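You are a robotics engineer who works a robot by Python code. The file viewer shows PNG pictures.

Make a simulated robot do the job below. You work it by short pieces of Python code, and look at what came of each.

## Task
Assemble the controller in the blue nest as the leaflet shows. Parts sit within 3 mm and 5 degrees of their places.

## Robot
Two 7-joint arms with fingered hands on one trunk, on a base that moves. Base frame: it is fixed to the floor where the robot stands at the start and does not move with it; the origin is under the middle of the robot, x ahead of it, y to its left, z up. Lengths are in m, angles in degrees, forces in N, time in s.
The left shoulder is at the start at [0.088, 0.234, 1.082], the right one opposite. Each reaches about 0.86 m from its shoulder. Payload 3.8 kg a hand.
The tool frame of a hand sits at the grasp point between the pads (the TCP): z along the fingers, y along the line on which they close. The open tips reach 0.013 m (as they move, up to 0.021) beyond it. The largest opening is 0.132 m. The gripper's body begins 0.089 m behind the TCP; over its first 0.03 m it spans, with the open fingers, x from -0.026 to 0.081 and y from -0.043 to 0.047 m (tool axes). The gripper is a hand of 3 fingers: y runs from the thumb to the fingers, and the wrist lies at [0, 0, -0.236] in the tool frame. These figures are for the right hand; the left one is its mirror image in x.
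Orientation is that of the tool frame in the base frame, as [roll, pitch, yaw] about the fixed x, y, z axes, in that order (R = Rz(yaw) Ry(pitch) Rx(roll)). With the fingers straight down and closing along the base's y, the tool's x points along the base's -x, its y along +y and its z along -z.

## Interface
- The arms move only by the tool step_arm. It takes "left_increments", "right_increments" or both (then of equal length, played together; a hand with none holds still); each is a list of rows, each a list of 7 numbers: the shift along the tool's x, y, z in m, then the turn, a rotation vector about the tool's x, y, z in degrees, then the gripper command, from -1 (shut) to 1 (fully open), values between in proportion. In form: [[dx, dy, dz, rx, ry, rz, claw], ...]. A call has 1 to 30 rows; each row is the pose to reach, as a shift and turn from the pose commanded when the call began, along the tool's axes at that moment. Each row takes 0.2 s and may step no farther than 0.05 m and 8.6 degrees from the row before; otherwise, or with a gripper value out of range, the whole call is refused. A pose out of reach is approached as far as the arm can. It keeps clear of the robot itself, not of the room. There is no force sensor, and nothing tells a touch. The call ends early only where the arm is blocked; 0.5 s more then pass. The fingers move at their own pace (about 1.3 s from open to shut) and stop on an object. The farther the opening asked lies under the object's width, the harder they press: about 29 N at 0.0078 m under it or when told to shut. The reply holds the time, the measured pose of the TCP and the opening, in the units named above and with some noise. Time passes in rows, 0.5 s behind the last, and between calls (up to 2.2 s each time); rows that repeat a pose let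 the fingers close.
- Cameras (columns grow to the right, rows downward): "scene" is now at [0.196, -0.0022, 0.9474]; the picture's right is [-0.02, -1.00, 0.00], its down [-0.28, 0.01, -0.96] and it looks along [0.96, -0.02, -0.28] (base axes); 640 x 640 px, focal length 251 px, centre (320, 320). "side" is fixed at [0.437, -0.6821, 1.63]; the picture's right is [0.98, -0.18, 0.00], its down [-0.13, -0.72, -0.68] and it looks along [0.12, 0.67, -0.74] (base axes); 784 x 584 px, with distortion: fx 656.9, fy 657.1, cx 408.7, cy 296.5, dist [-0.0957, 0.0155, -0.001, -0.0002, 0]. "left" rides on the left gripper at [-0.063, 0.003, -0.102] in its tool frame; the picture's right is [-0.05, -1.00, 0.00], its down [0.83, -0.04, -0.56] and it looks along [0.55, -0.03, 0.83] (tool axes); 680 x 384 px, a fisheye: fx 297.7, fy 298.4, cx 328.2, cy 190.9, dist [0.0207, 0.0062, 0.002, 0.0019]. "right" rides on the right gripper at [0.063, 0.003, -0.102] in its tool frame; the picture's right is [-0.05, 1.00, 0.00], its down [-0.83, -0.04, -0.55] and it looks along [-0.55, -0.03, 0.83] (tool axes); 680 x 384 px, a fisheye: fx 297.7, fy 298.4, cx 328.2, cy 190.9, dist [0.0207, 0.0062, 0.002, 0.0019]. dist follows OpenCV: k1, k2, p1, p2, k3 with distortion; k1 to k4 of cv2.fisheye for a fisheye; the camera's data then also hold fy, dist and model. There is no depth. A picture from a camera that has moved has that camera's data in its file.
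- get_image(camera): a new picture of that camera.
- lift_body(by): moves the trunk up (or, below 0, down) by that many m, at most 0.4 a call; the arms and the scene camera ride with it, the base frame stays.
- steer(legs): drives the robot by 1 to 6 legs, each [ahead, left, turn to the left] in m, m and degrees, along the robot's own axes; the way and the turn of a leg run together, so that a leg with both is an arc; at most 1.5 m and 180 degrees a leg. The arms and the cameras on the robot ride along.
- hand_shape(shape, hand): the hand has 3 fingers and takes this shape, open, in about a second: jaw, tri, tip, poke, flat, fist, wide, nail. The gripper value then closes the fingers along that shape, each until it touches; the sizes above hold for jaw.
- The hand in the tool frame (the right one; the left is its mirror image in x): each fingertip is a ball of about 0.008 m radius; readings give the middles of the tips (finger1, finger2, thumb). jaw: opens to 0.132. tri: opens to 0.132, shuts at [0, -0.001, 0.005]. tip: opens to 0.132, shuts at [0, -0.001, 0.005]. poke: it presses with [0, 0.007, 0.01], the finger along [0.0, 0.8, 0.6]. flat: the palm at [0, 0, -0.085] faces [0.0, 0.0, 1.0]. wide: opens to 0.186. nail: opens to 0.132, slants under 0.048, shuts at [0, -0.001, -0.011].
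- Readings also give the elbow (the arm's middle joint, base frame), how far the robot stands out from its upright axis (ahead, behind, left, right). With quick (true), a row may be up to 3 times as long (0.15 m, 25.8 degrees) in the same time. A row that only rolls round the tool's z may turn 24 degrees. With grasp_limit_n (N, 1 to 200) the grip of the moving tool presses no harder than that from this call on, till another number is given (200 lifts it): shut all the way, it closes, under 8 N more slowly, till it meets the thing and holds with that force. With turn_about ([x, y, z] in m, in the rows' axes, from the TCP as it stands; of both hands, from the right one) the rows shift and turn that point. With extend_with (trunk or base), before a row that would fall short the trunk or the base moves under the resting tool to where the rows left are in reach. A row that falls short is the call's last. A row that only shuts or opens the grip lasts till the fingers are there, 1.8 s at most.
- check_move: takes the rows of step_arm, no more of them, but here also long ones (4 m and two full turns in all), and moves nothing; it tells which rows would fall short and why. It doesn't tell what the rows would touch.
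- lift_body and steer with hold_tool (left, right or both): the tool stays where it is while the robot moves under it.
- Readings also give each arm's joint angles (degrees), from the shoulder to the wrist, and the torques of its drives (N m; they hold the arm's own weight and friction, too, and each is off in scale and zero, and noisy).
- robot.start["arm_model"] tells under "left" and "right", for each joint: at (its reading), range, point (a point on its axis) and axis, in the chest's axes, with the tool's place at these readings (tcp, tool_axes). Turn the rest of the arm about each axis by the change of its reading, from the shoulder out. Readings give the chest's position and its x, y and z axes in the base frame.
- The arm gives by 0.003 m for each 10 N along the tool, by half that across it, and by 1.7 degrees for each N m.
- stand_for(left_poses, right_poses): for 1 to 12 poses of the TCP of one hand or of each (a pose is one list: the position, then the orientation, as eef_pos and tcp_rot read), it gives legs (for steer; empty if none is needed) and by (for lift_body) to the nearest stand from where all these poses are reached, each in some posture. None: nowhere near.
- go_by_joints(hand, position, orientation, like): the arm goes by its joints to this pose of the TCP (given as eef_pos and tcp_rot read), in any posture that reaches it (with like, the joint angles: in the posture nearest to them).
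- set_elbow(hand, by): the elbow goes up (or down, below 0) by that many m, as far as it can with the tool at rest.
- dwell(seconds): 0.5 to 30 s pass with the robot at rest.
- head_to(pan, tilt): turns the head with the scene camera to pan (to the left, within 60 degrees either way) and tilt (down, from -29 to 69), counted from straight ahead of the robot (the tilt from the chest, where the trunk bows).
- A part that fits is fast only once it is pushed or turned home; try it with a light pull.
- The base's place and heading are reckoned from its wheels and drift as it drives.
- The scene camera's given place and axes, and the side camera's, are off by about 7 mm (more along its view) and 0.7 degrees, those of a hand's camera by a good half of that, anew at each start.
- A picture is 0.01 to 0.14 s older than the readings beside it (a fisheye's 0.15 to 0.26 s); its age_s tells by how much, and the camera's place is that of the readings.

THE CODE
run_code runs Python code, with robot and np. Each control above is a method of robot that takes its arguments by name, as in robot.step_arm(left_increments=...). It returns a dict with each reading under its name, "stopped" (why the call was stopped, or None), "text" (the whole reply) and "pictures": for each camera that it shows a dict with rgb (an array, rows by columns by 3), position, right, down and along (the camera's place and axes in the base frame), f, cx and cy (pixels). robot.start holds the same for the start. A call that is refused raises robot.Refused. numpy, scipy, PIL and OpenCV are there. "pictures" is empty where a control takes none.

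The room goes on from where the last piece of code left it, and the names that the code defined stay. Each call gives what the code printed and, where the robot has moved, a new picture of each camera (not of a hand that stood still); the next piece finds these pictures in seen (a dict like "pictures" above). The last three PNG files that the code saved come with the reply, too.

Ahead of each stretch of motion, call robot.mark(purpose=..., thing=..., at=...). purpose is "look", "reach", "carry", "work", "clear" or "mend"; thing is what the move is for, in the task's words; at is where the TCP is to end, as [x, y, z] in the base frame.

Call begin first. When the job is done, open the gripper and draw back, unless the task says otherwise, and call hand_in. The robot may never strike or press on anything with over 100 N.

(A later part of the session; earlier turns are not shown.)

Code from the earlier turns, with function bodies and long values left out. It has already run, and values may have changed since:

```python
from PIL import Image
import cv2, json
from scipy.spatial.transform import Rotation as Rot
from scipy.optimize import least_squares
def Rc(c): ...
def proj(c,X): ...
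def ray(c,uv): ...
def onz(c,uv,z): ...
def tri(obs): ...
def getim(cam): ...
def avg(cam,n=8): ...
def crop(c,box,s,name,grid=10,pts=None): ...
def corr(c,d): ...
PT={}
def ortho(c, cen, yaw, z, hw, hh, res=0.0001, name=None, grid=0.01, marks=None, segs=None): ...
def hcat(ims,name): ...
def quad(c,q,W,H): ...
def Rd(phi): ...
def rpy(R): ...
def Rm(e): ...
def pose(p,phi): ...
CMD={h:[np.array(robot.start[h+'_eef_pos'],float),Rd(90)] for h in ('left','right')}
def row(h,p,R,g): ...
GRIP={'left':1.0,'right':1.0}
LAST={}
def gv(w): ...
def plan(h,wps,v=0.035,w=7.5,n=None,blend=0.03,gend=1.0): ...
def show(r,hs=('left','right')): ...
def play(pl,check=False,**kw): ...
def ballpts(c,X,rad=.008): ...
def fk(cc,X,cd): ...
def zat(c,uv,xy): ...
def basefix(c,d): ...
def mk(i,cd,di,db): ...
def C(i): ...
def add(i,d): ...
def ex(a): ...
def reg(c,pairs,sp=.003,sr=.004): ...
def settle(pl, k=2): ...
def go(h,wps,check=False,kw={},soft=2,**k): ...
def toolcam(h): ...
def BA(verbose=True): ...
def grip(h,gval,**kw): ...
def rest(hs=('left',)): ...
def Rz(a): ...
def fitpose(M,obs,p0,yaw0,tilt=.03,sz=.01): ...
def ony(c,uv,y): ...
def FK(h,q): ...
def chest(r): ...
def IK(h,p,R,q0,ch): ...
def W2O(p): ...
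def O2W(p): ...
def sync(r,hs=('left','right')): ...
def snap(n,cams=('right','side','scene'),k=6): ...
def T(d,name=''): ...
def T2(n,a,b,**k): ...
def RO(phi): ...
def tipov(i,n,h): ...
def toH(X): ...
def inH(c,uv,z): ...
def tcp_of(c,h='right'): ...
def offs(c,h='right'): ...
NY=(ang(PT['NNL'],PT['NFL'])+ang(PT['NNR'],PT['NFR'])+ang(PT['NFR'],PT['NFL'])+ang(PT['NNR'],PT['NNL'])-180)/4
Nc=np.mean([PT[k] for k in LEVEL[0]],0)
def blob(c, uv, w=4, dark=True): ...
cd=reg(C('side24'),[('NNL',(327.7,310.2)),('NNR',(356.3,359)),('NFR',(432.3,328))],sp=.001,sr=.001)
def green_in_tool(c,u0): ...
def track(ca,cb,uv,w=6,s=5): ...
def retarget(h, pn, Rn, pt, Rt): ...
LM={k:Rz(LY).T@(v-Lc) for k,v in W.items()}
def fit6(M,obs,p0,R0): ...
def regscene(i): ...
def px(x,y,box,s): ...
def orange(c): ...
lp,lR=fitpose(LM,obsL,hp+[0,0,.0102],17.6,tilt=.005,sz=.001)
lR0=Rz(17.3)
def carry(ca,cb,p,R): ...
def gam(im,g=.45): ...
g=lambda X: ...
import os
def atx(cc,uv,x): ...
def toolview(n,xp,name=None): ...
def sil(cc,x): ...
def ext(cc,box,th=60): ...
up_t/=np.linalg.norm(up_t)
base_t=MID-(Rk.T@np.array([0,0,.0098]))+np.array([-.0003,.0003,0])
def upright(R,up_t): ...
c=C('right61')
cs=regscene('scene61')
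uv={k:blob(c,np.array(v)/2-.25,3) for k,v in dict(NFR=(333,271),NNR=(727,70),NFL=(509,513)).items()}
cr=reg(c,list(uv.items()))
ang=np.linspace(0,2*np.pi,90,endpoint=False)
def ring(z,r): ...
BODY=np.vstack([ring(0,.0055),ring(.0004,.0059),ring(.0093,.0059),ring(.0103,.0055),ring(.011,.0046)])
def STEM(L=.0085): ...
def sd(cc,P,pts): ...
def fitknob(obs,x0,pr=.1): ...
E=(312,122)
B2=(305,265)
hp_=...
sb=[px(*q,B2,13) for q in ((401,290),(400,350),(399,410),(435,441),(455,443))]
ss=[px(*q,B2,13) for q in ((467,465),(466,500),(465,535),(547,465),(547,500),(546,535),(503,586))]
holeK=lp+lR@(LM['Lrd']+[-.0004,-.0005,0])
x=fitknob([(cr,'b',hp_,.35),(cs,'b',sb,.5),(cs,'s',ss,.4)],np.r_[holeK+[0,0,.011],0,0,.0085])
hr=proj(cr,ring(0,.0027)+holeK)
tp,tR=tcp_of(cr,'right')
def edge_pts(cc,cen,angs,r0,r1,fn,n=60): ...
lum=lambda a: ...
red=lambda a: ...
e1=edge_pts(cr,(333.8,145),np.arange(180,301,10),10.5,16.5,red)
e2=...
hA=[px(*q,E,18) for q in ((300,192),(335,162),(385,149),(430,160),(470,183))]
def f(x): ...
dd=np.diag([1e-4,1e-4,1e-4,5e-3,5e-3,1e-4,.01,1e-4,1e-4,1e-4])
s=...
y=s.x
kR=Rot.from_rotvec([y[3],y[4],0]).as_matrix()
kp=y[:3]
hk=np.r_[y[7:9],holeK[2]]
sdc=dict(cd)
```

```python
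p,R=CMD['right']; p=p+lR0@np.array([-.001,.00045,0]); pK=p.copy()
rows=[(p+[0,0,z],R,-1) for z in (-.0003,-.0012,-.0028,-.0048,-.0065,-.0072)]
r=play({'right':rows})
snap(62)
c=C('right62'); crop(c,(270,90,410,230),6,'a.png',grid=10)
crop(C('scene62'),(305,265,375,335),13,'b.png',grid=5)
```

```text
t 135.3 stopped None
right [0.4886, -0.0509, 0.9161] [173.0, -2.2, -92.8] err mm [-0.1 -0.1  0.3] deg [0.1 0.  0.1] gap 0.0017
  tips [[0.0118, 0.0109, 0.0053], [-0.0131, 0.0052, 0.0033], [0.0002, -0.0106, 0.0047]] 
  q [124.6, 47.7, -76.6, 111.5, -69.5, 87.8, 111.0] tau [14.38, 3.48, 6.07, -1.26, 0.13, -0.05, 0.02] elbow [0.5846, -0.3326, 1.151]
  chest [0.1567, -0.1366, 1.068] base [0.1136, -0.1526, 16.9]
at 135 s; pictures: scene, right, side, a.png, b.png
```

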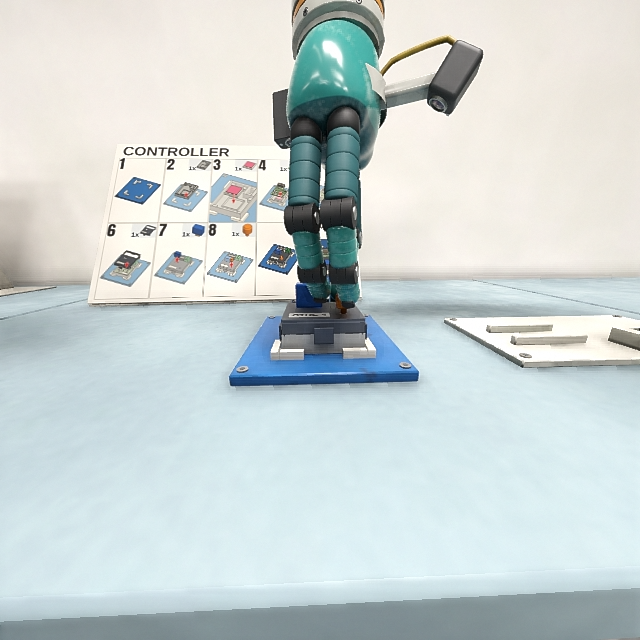

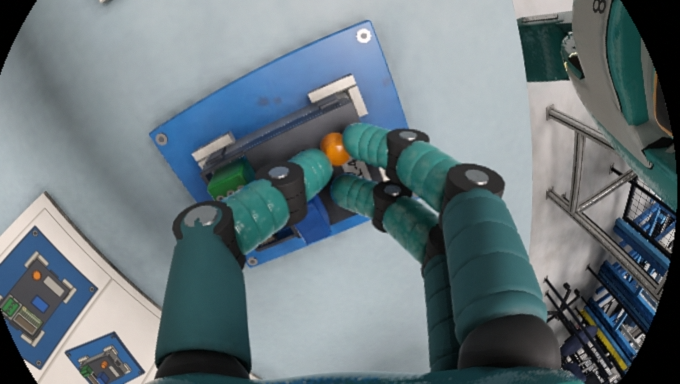

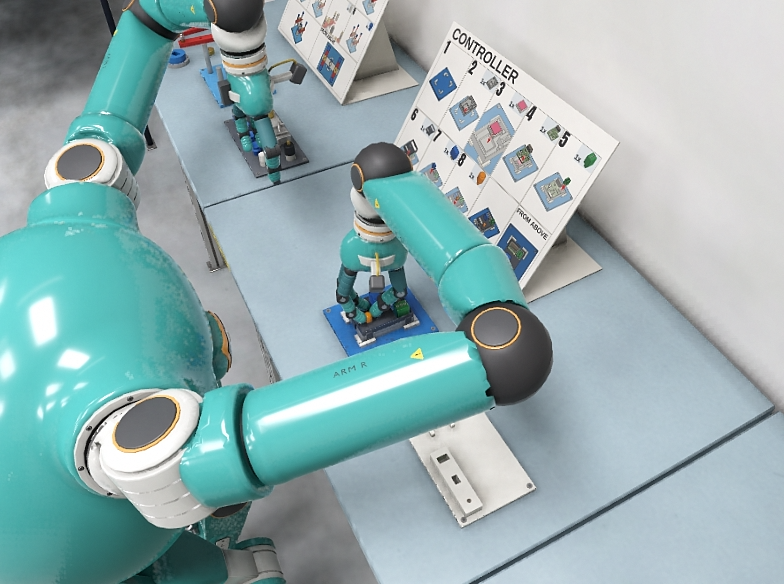

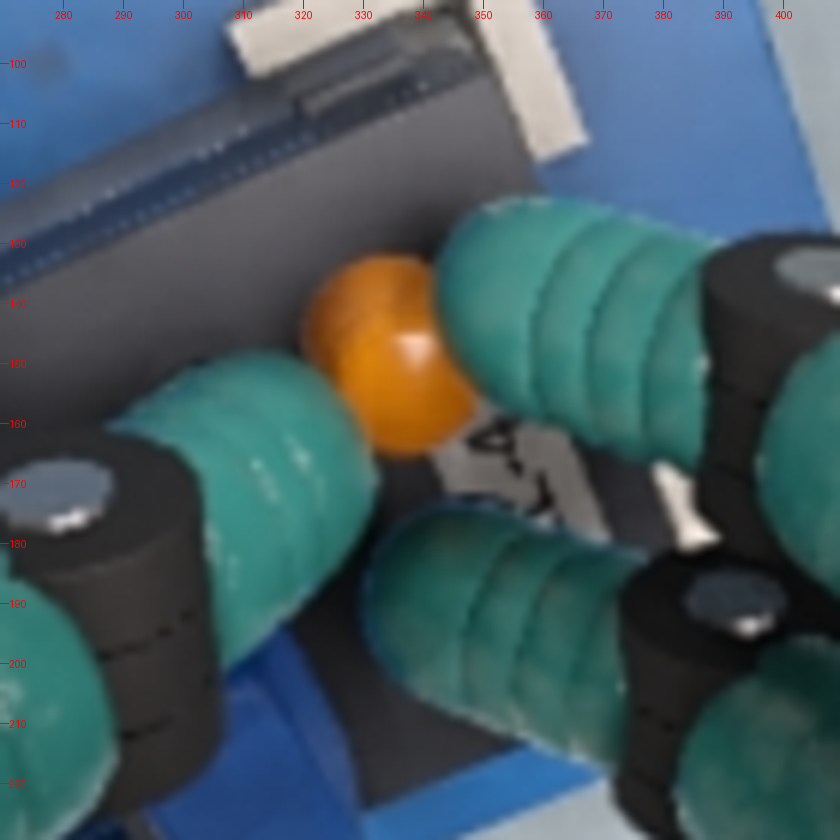

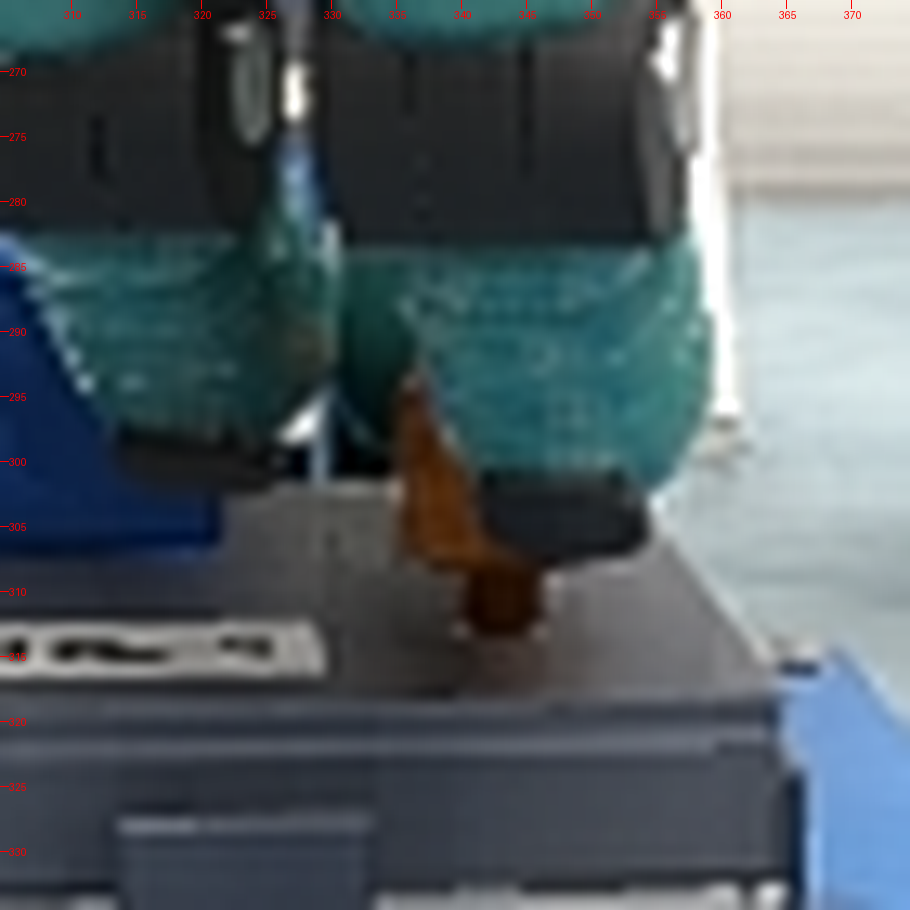

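```python
p,R=CMD['right']; p=p.copy()
robot.mark(purpose='work',thing='orange knob',at=list(p+[0,0,-.0068]))
rows=[(p+[0,0,z],R,-1) for z in (-.001,-.003,-.005,-.0063,-.0068)]
r=play({'right':rows},grasp_limit_n=7)
snap(63)
c=C('right63'); crop(c,(270,90,410,230),6,'a.png',grid=10)
crop(C('scene63'),(305,265,375,335),13,'b.png',grid=5)
```

```text
t 136.5 stopped None
right [0.4892, -0.0513, 0.9096] [173.1, -2.2, -92.9] err mm [ 0.5 -0.5  0.6] deg [ 0.1 -0.1 -0. ] gap 0.0017
  tips [[0.0118, 0.0109, 0.0053], [-0.0123, 0.0031, 0.003], [-0.0009, -0.0093, 0.0044]] 
  q [124.1, 47.6, -76.8, 111.7, -70.2, 87.3, 111.2] tau [13.1, 3.27, 4.76, -0.27, 0.32, -0.24, 0.05] elbow [0.5855, -0.3344, 1.148]
  chest [0.1565, -0.1367, 1.0681] base [0.1136, -0.1526, 16.9]
at 137 s; pictures: scene, right, side, a.png, b.png
```

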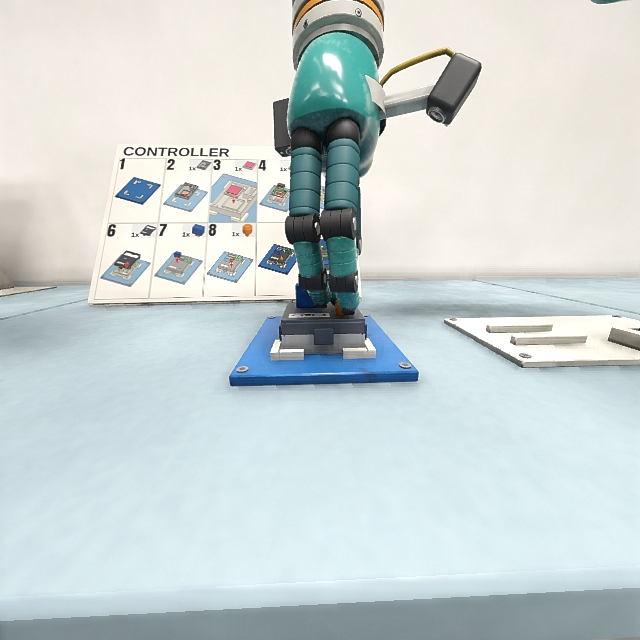

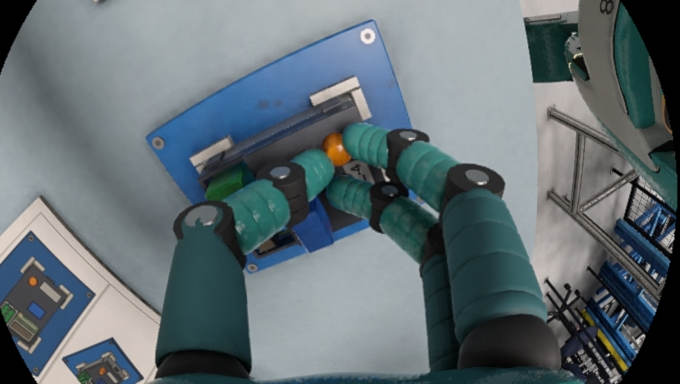

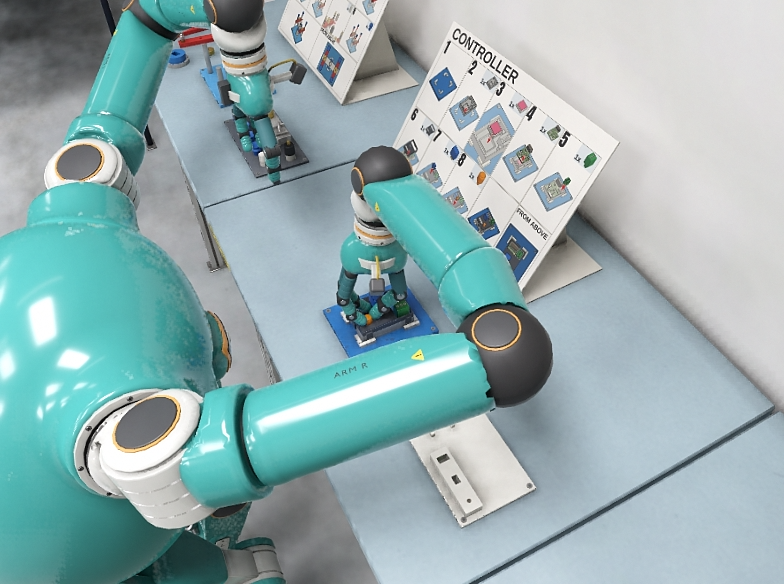

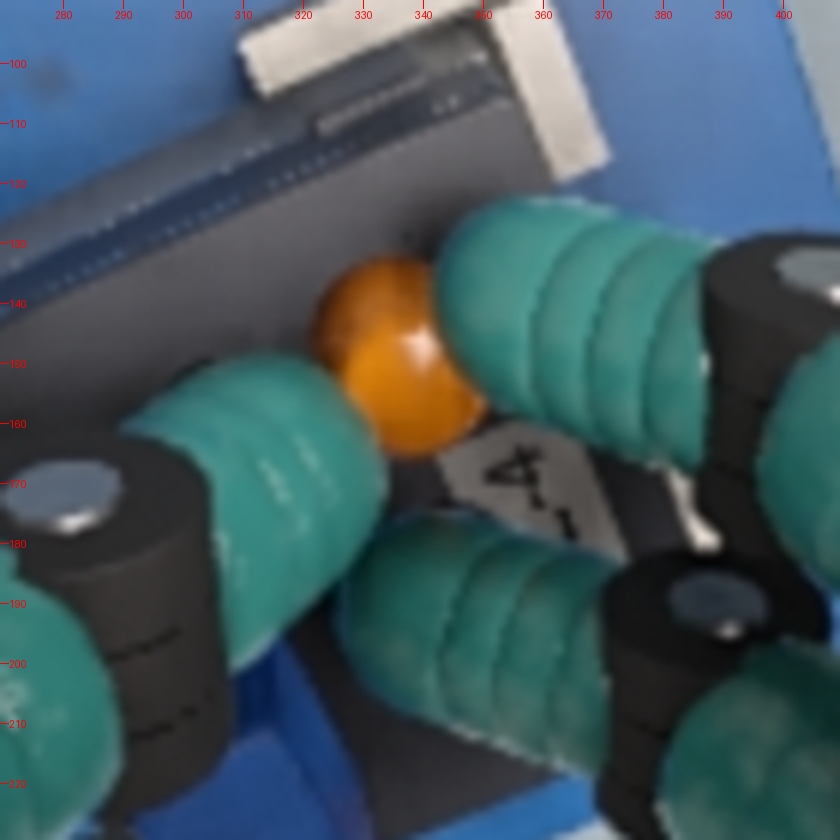

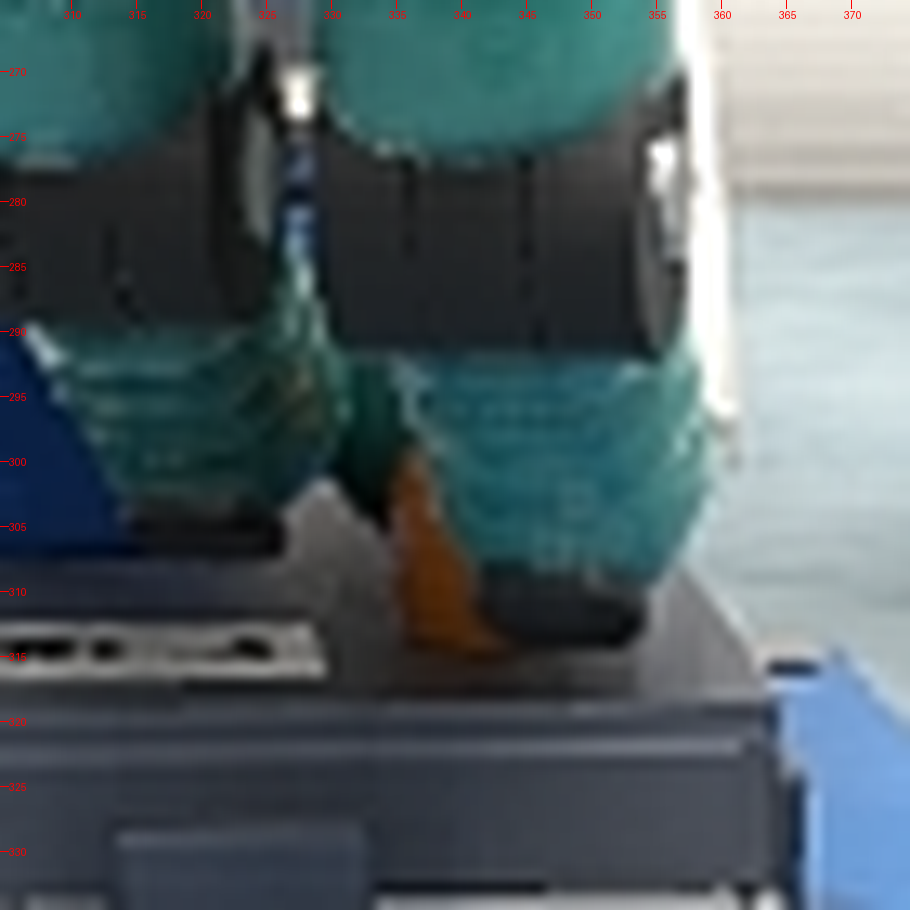

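```python
p,R=CMD['right']; p=p.copy(); pH=p.copy()
robot.mark(purpose='work',thing='orange knob',at=list(p+[0,0,.004]))
rows=[(p+[0,0,z],R,-1) for z in (-.0015,-.0026,-.0028,-.0005,.0022,.0036,.004)]
r=play({'right':rows})
snap(64)
c=C('right64'); crop(c,(270,90,410,230),6,'c.png',grid=10)
crop(C('scene62'),(260,265,390,375),6,'a.png');crop(C('scene64'),(260,265,390,375),6,'b.png')
```

```text
t 138.3 stopped None
right [0.4893, -0.0514, 0.9139] [173.0, -2.2, -92.8] err mm [ 0.6 -0.6  0.9] deg [0.1 0.  0.1] gap 0.0014
  tips [[0.0123, 0.0093, 0.0061], [-0.0123, 0.0031, 0.003], [-0.0009, -0.0093, 0.0044]] 
  q [124.2, 47.6, -76.7, 111.7, -69.9, 87.5, 111.2] tau [15.57, 4.71, 6.53, -1.57, 0.28, 0.1, -0.02] elbow [0.5847, -0.3368, 1.1514]
  chest [0.1568, -0.1365, 1.068] base [0.1136, -0.1526, 16.9]
at 138 s; pictures: scene, side, c.png, a.png, b.png
```

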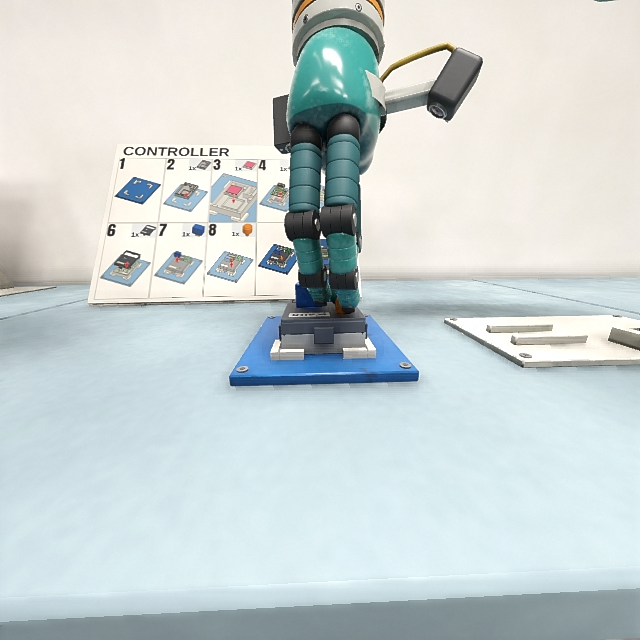

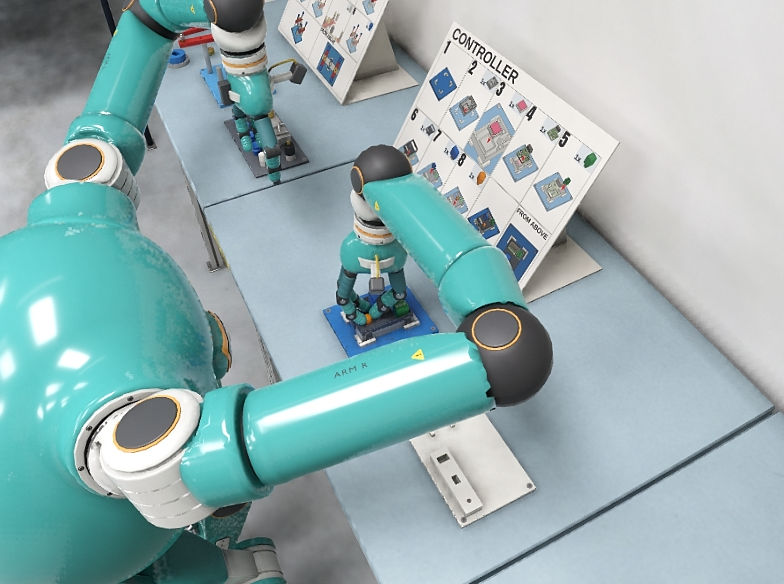

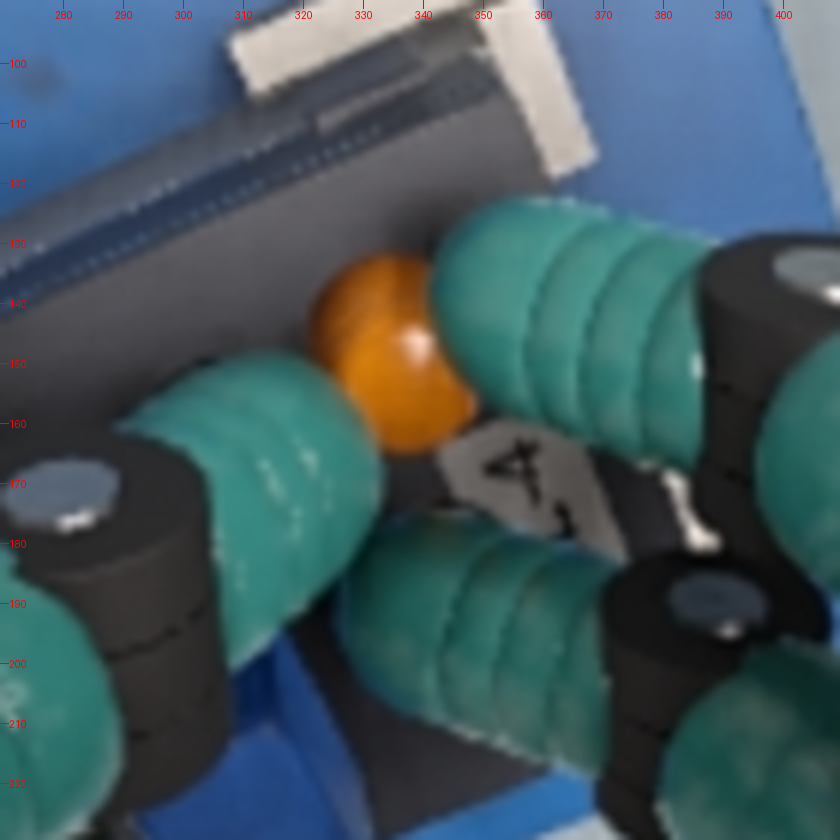

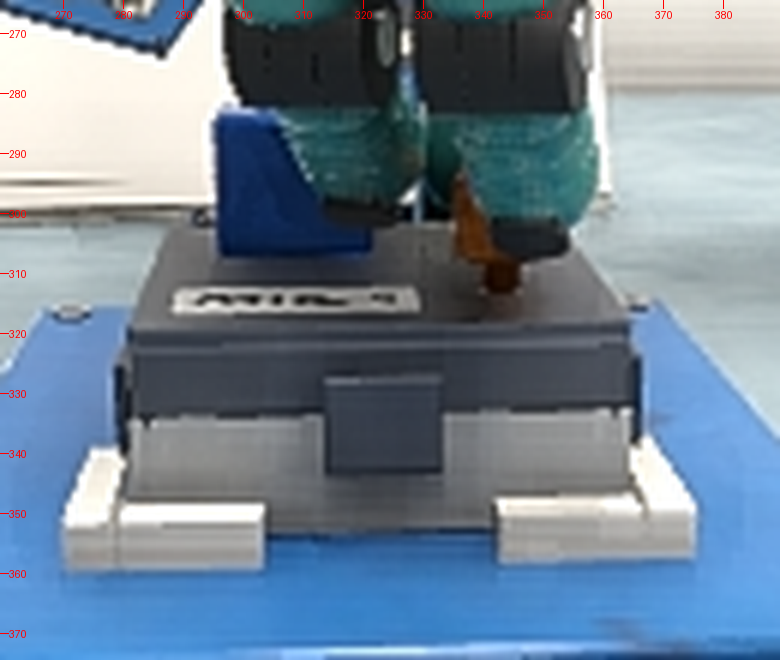

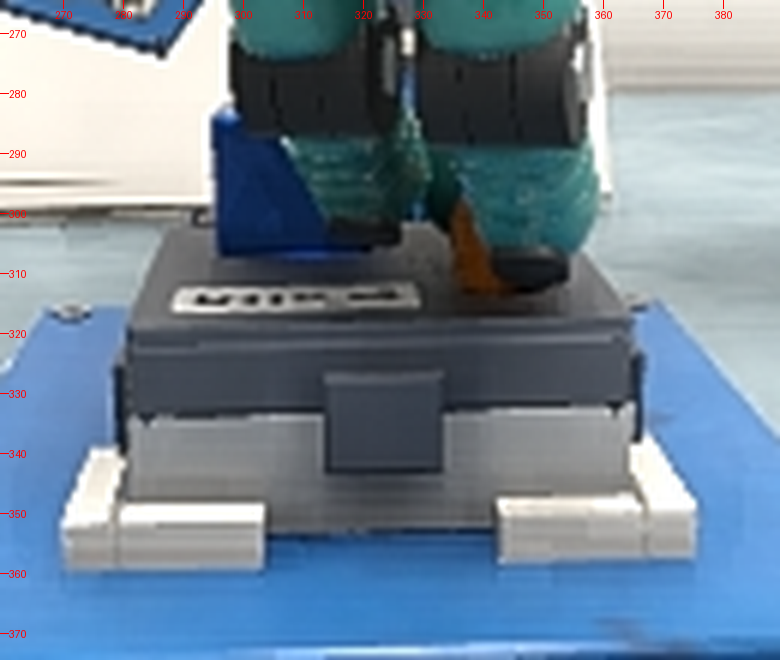

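```python
def regnest(n):
    c=C('right%d'%n); g=proj(c,[PT[k]-np.array([.0005,-.0015,0]) for k in ('NFR','NNR','NFL')])
    u=track(C('right61'),c,[uv[k] for k in ('NFR','NNR','NFL')],5,14)
    return reg(c,[(k,blob(c,q,3)) for k,q in zip(('NFR','NNR','NFL'),u)])
R_={n:regnest(n) for n in (62,63,64)}
for n in R_: offs(R_[n])
P=np.array([px(510,462,(270,90),6),px(440,455,(270,90),6),px(325,128,(270,90),6),px(420,445,(270,90),6),px(330,300,(270,90),6)])
for n in (62,64):
    Q=track(R_[63],R_[n],P,5,6); print(n,np.round(Q-P,1))
    for a,b in list(zip(P,Q))[:3]:
        print(np.round(lR0.T@(onz(R_[n],b,.895)[0]-onz(R_[63],a,.895)[0])*1000,2))
ims=[]
for n in (62,63,64):
    crop(C('scene%d'%n),(325,295,370,340),11,'t.png',grid=5); ims.append(gam(Image.open('t.png').copy(),.7))
hcat(ims,'a.png'); os.remove('t.png')
```

```text
shift [-1.1 -0.1  0.5] [ 0.03  0.02 -0.01] res 0.2
shift [-0.8  0.9  0.5] [ 0.03  0.06 -0.12] res 0.2
shift [-0.8 -0.8 -1.3] [-0.01  0.04 -0.04] res 0.2
true tcp [ 0.4907 -0.0531  0.9168] minus cmd mm [ 2.  -2.3  3.8] deg [0.13 0.02 0.1 ]
true tcp [ 0.4909 -0.053   0.9102] minus cmd mm [ 2.2 -2.2 -2.8] deg [ 0.14 -0.24  0.07]
true tcp [ 0.4903 -0.0532  0.9115] minus cmd mm [ 1.5 -2.4 -1.5] deg [ 0.1  -0.04  0.15]
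62 [[-3.4 -5.3]
 [-1.1 -0.8]
 [-2.2 -3.5]
 [-0.9 -0.2]
 [-4.1 -1.2]]
[0.15 0.19 0.  ]
[0.27 2.9  0.  ]
[0.08 0.09 0.  ]
64 [[-0.2 -1.1]
 [-0.4 -1.1]
 [-0.2 -0.5]
 [-0.2 -0.9]
 [-0.9  0.1]]
[-0.84  0.18  0.  ]
[-0.74  0.1   0.  ]
[-0.68  0.17  0.  ]
at 138 s; pictures: a.png
```

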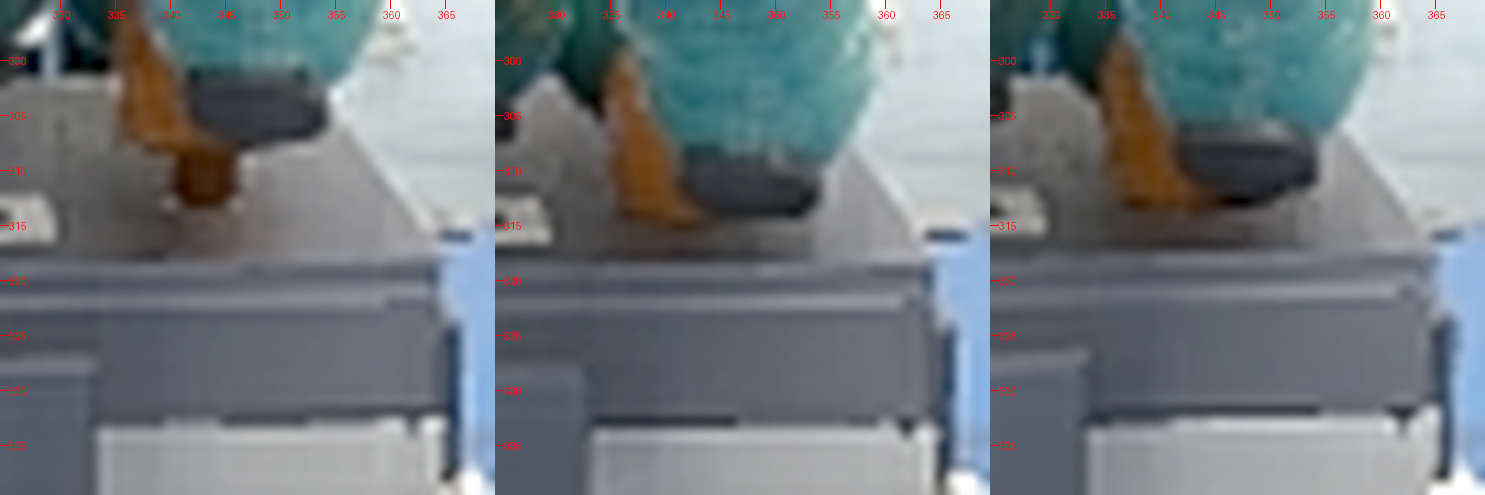

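```python
p,R=CMD['right']; p=p.copy()
end=np.array([.45,-.26,1.03])
robot.mark(purpose='clear',thing='orange knob',at=list(end))
g1=gv(.018); z0=p[2]-.0017
rows=[(np.r_[p[:2],z0+.0005],R,-1),(np.r_[p[:2],z0],R,-1),(np.r_[p[:2],z0],R,g1),(np.r_[p[:2],z0+.0015],R,g1),(np.r_[p[:2],z0+.009],R,g1),(np.r_[p[:2],z0+.022],R,g1)]
sv=CMD['right'],GRIP['right']; CMD['right']=[rows[-1][0],R]; GRIP['right']=g1
pl2=plan('right',[(np.r_[p[:2],.975],R,g1),(end,Rd(190),1.)],v=.035,blend=.025)
CMD['right'],GRIP['right']=sv
print(np.round([q[0] for q in pl2],3))
r=play({'right':rows+settle(pl2,1)},grasp_limit_n=7)
snap(65)
crop(C('scene65'),(255,245,395,385),7,'a.png')
crop(C('side65'),(315,270,445,375),7,'b.png')
```

```text
[[ 0.489 -0.051  0.945]
 [ 0.487 -0.058  0.971]
 [ 0.482 -0.086  0.984]
 [ 0.476 -0.119  0.993]
 [ 0.47  -0.152  1.002]
 [ 0.464 -0.185  1.01 ]
 [ 0.458 -0.219  1.019]
 [ 0.452 -0.249  1.027]
 [ 0.45  -0.26   1.03 ]]
t 142.8 stopped None
right [0.4501, -0.2608, 1.0297] [-180.0, 0.2, -80.1] err mm [ 0.1 -0.8 -0.3] deg [ 0.2  0.  -0.1] gap 0.1235
  tips [[0.0125, 0.073, 0.0052], [-0.0126, 0.0727, 0.0051], [-0.0002, -0.0725, 0.0053]] 
  q [130.1, 89.7, -57.5, 139.2, -48.3, 99.0, 92.3] tau [7.58, 0.42, 4.1, -3.45, 0.07, 0.05, 0.06] elbow [0.491, -0.5502, 1.1986]
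  chest [0.1563, -0.1373, 1.0702] base [0.1136, -0.1526, 16.9]
at 143 s; pictures: scene, right, side, a.png, b.png
```

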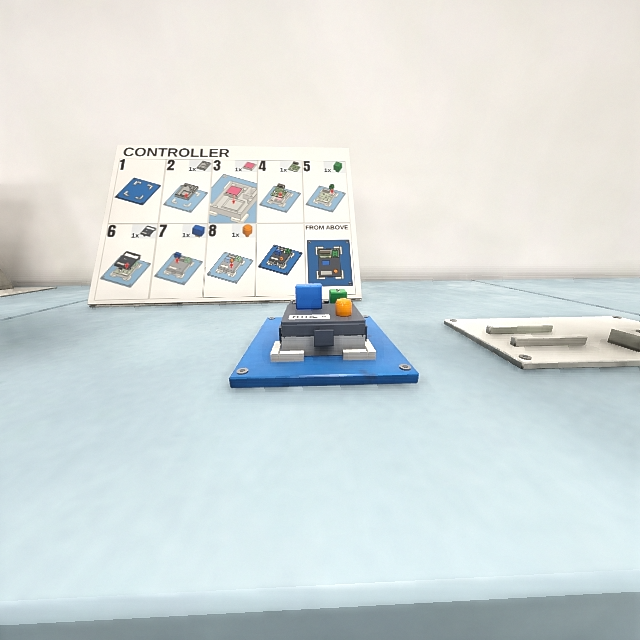

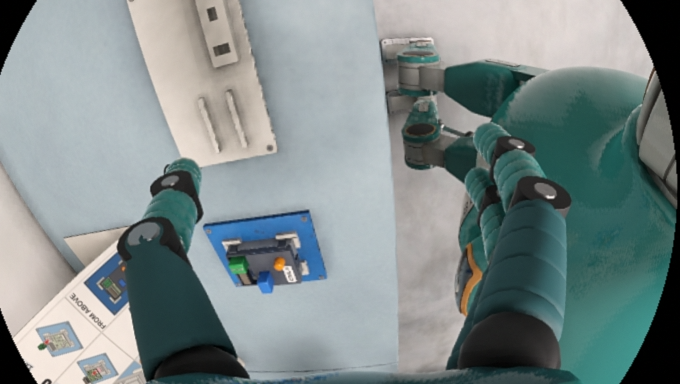

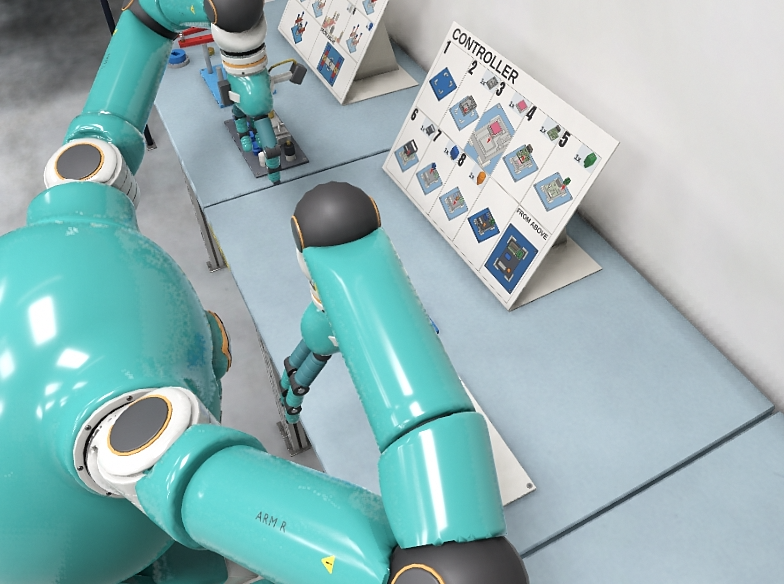

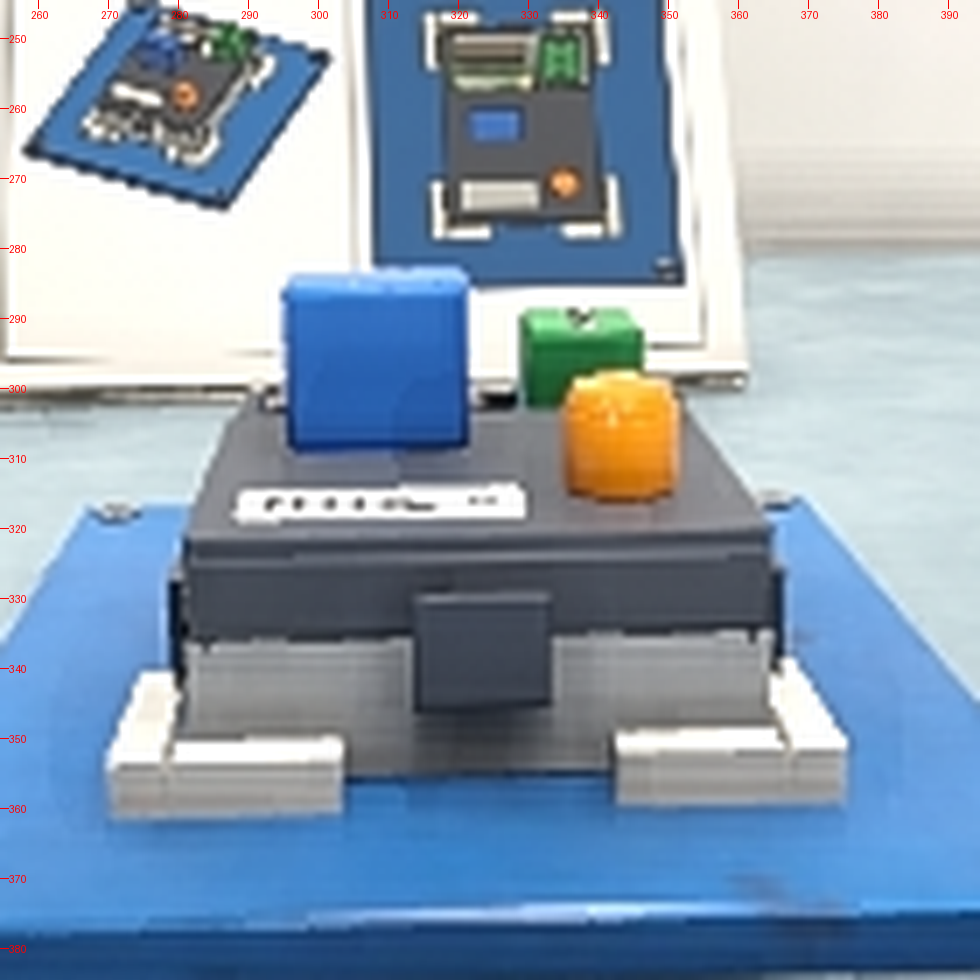

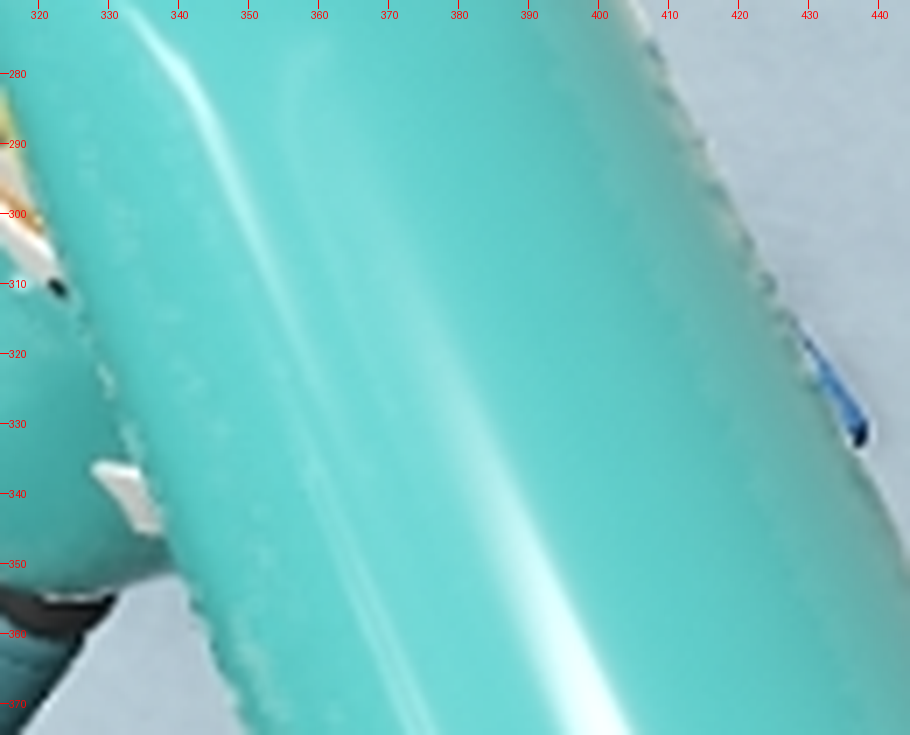

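```python
cs=regscene('scene65'); F=(255,245)
obsL=[(cs,'la',px(237,491,F,7)),(cs,'lb',px(520,486,F,7)),(cs,'lc',px(528,516,F,7)),(cs,'ld',px(233,522,F,7)),(cs,'LFL',px(185,541,F,7)),(cs,'LNL',px(774,532,F,7))]
lpf,lRf=fitpose(LM,obsL,lp,17.3,tilt=.005,sz=.001); print('lid vs nest centre mm',np.round(Rz(NY).T@(lpf-Nc)*1000,1))
def atxl(uv,x):
    d=ray(cs,np.array(uv,float))[0]@lRf; o_=lRf.T@(cs['position']-lpf); return np.round((o_+d*(x-o_[0])/d[0])*1000,1)
print('knob foot',atxl(px(622,503,F,7),-.0261-.0057),'left/right',atxl(px(564,445,F,7),-.0261),atxl(px(680,445,F,7),-.0261))
print('blue foot',atxl(px(287,450,F,7),-.0078),atxl(px(470,448,F,7),-.0078))
print('housing bottom z',atxl(px(480,776,F,7),-.0415)[2]/1000+lpf[2],'nest top',Nc[2])
c=C('right65'); ims=[ortho(c,lpf,NY,.895,.05,.062,res=.00016,grid=0)]
cc=C('right61'); ims.append(Image.fromarray(cc['rgb'][212:372,0:112].astype(np.uint8)).resize((112*5,160*5),Image.BICUBIC).rotate(-145,expand=True,fillcolor='white').resize((775,775)))
hcat(ims,'a.png')
hcat([Image.fromarray(C('side0')['rgb'].astype(np.uint8)),Image.fromarray(C('side65')['rgb'].astype(np.uint8))],'b.png')
```

```text
shift [-0.2  0.3 -0. ] [-0.03  0.01 -0.  ] res 0.3
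pos [ 0.5097 -0.0356  0.8944] tilt [ 0.2 -0.1] yaw 17.36 res px [ 0.5  0.5 -0.1  0.4  0.2  0.2 -0.2  0.2 -0.4 -0.5  0.1 -0.8]
lid vs nest centre mm [ 1.3 -0.7 25.8]
knob foot [-31.8 -15.5  -0. ] left/right [-26.1  -9.8   5. ] [-26.1 -22.5   4.8]
blue foot [-7.8 21.5  0.5] [-7.8 -0.4  0.4]
housing bottom z 0.8674159433615045 nest top 0.8686082109613028
at 143 s; pictures: a.png, b.png
```

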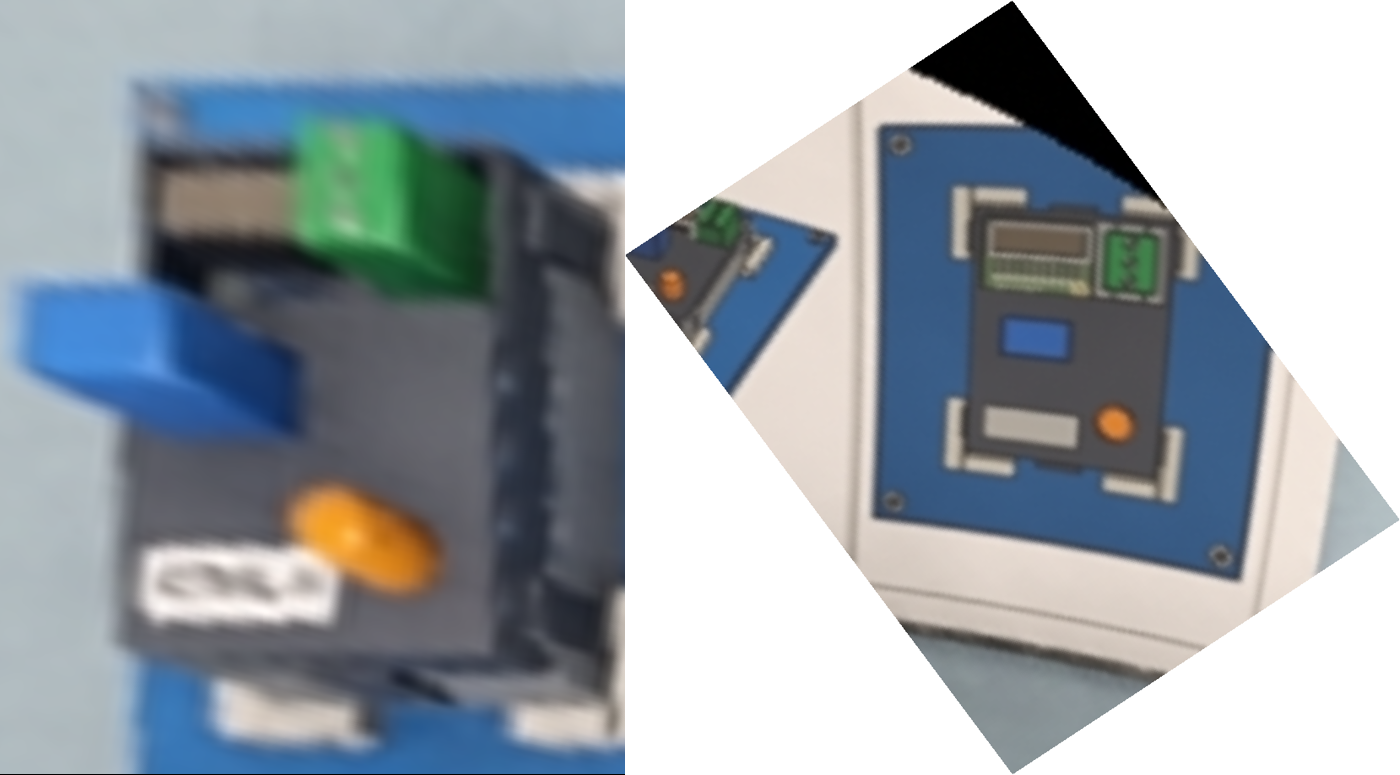

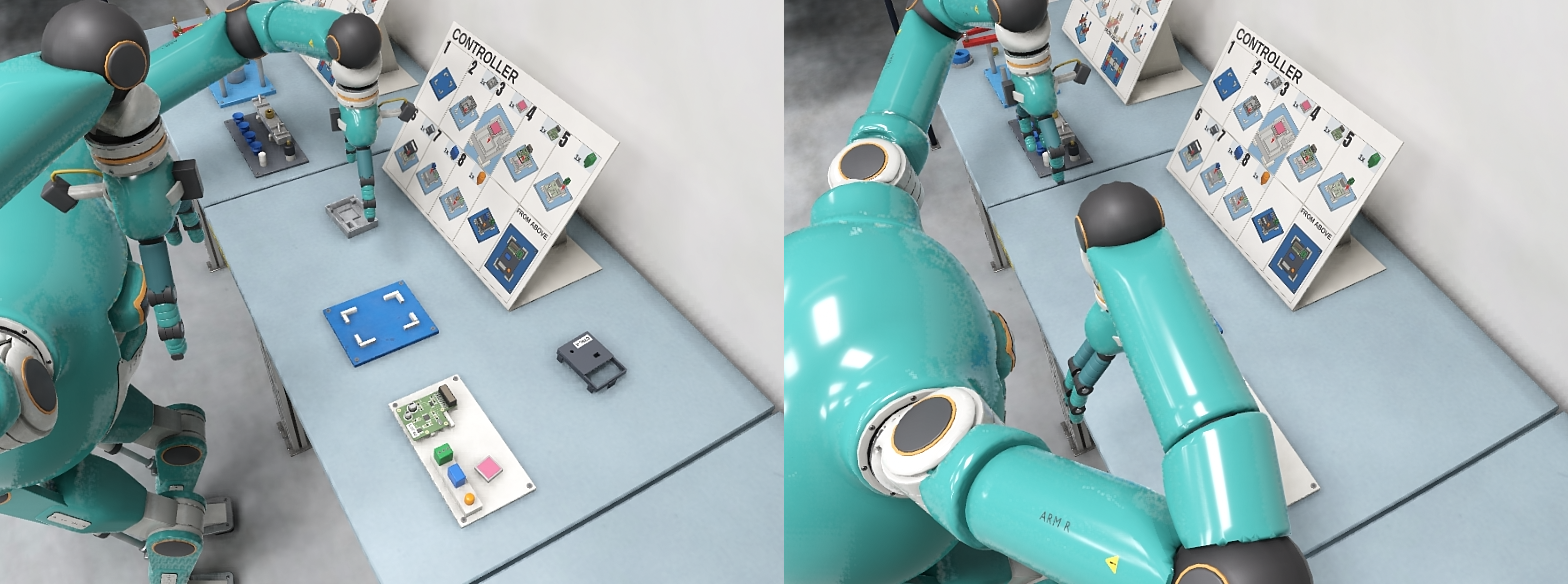

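Request:
hand_in()

```text
Handed in.
```

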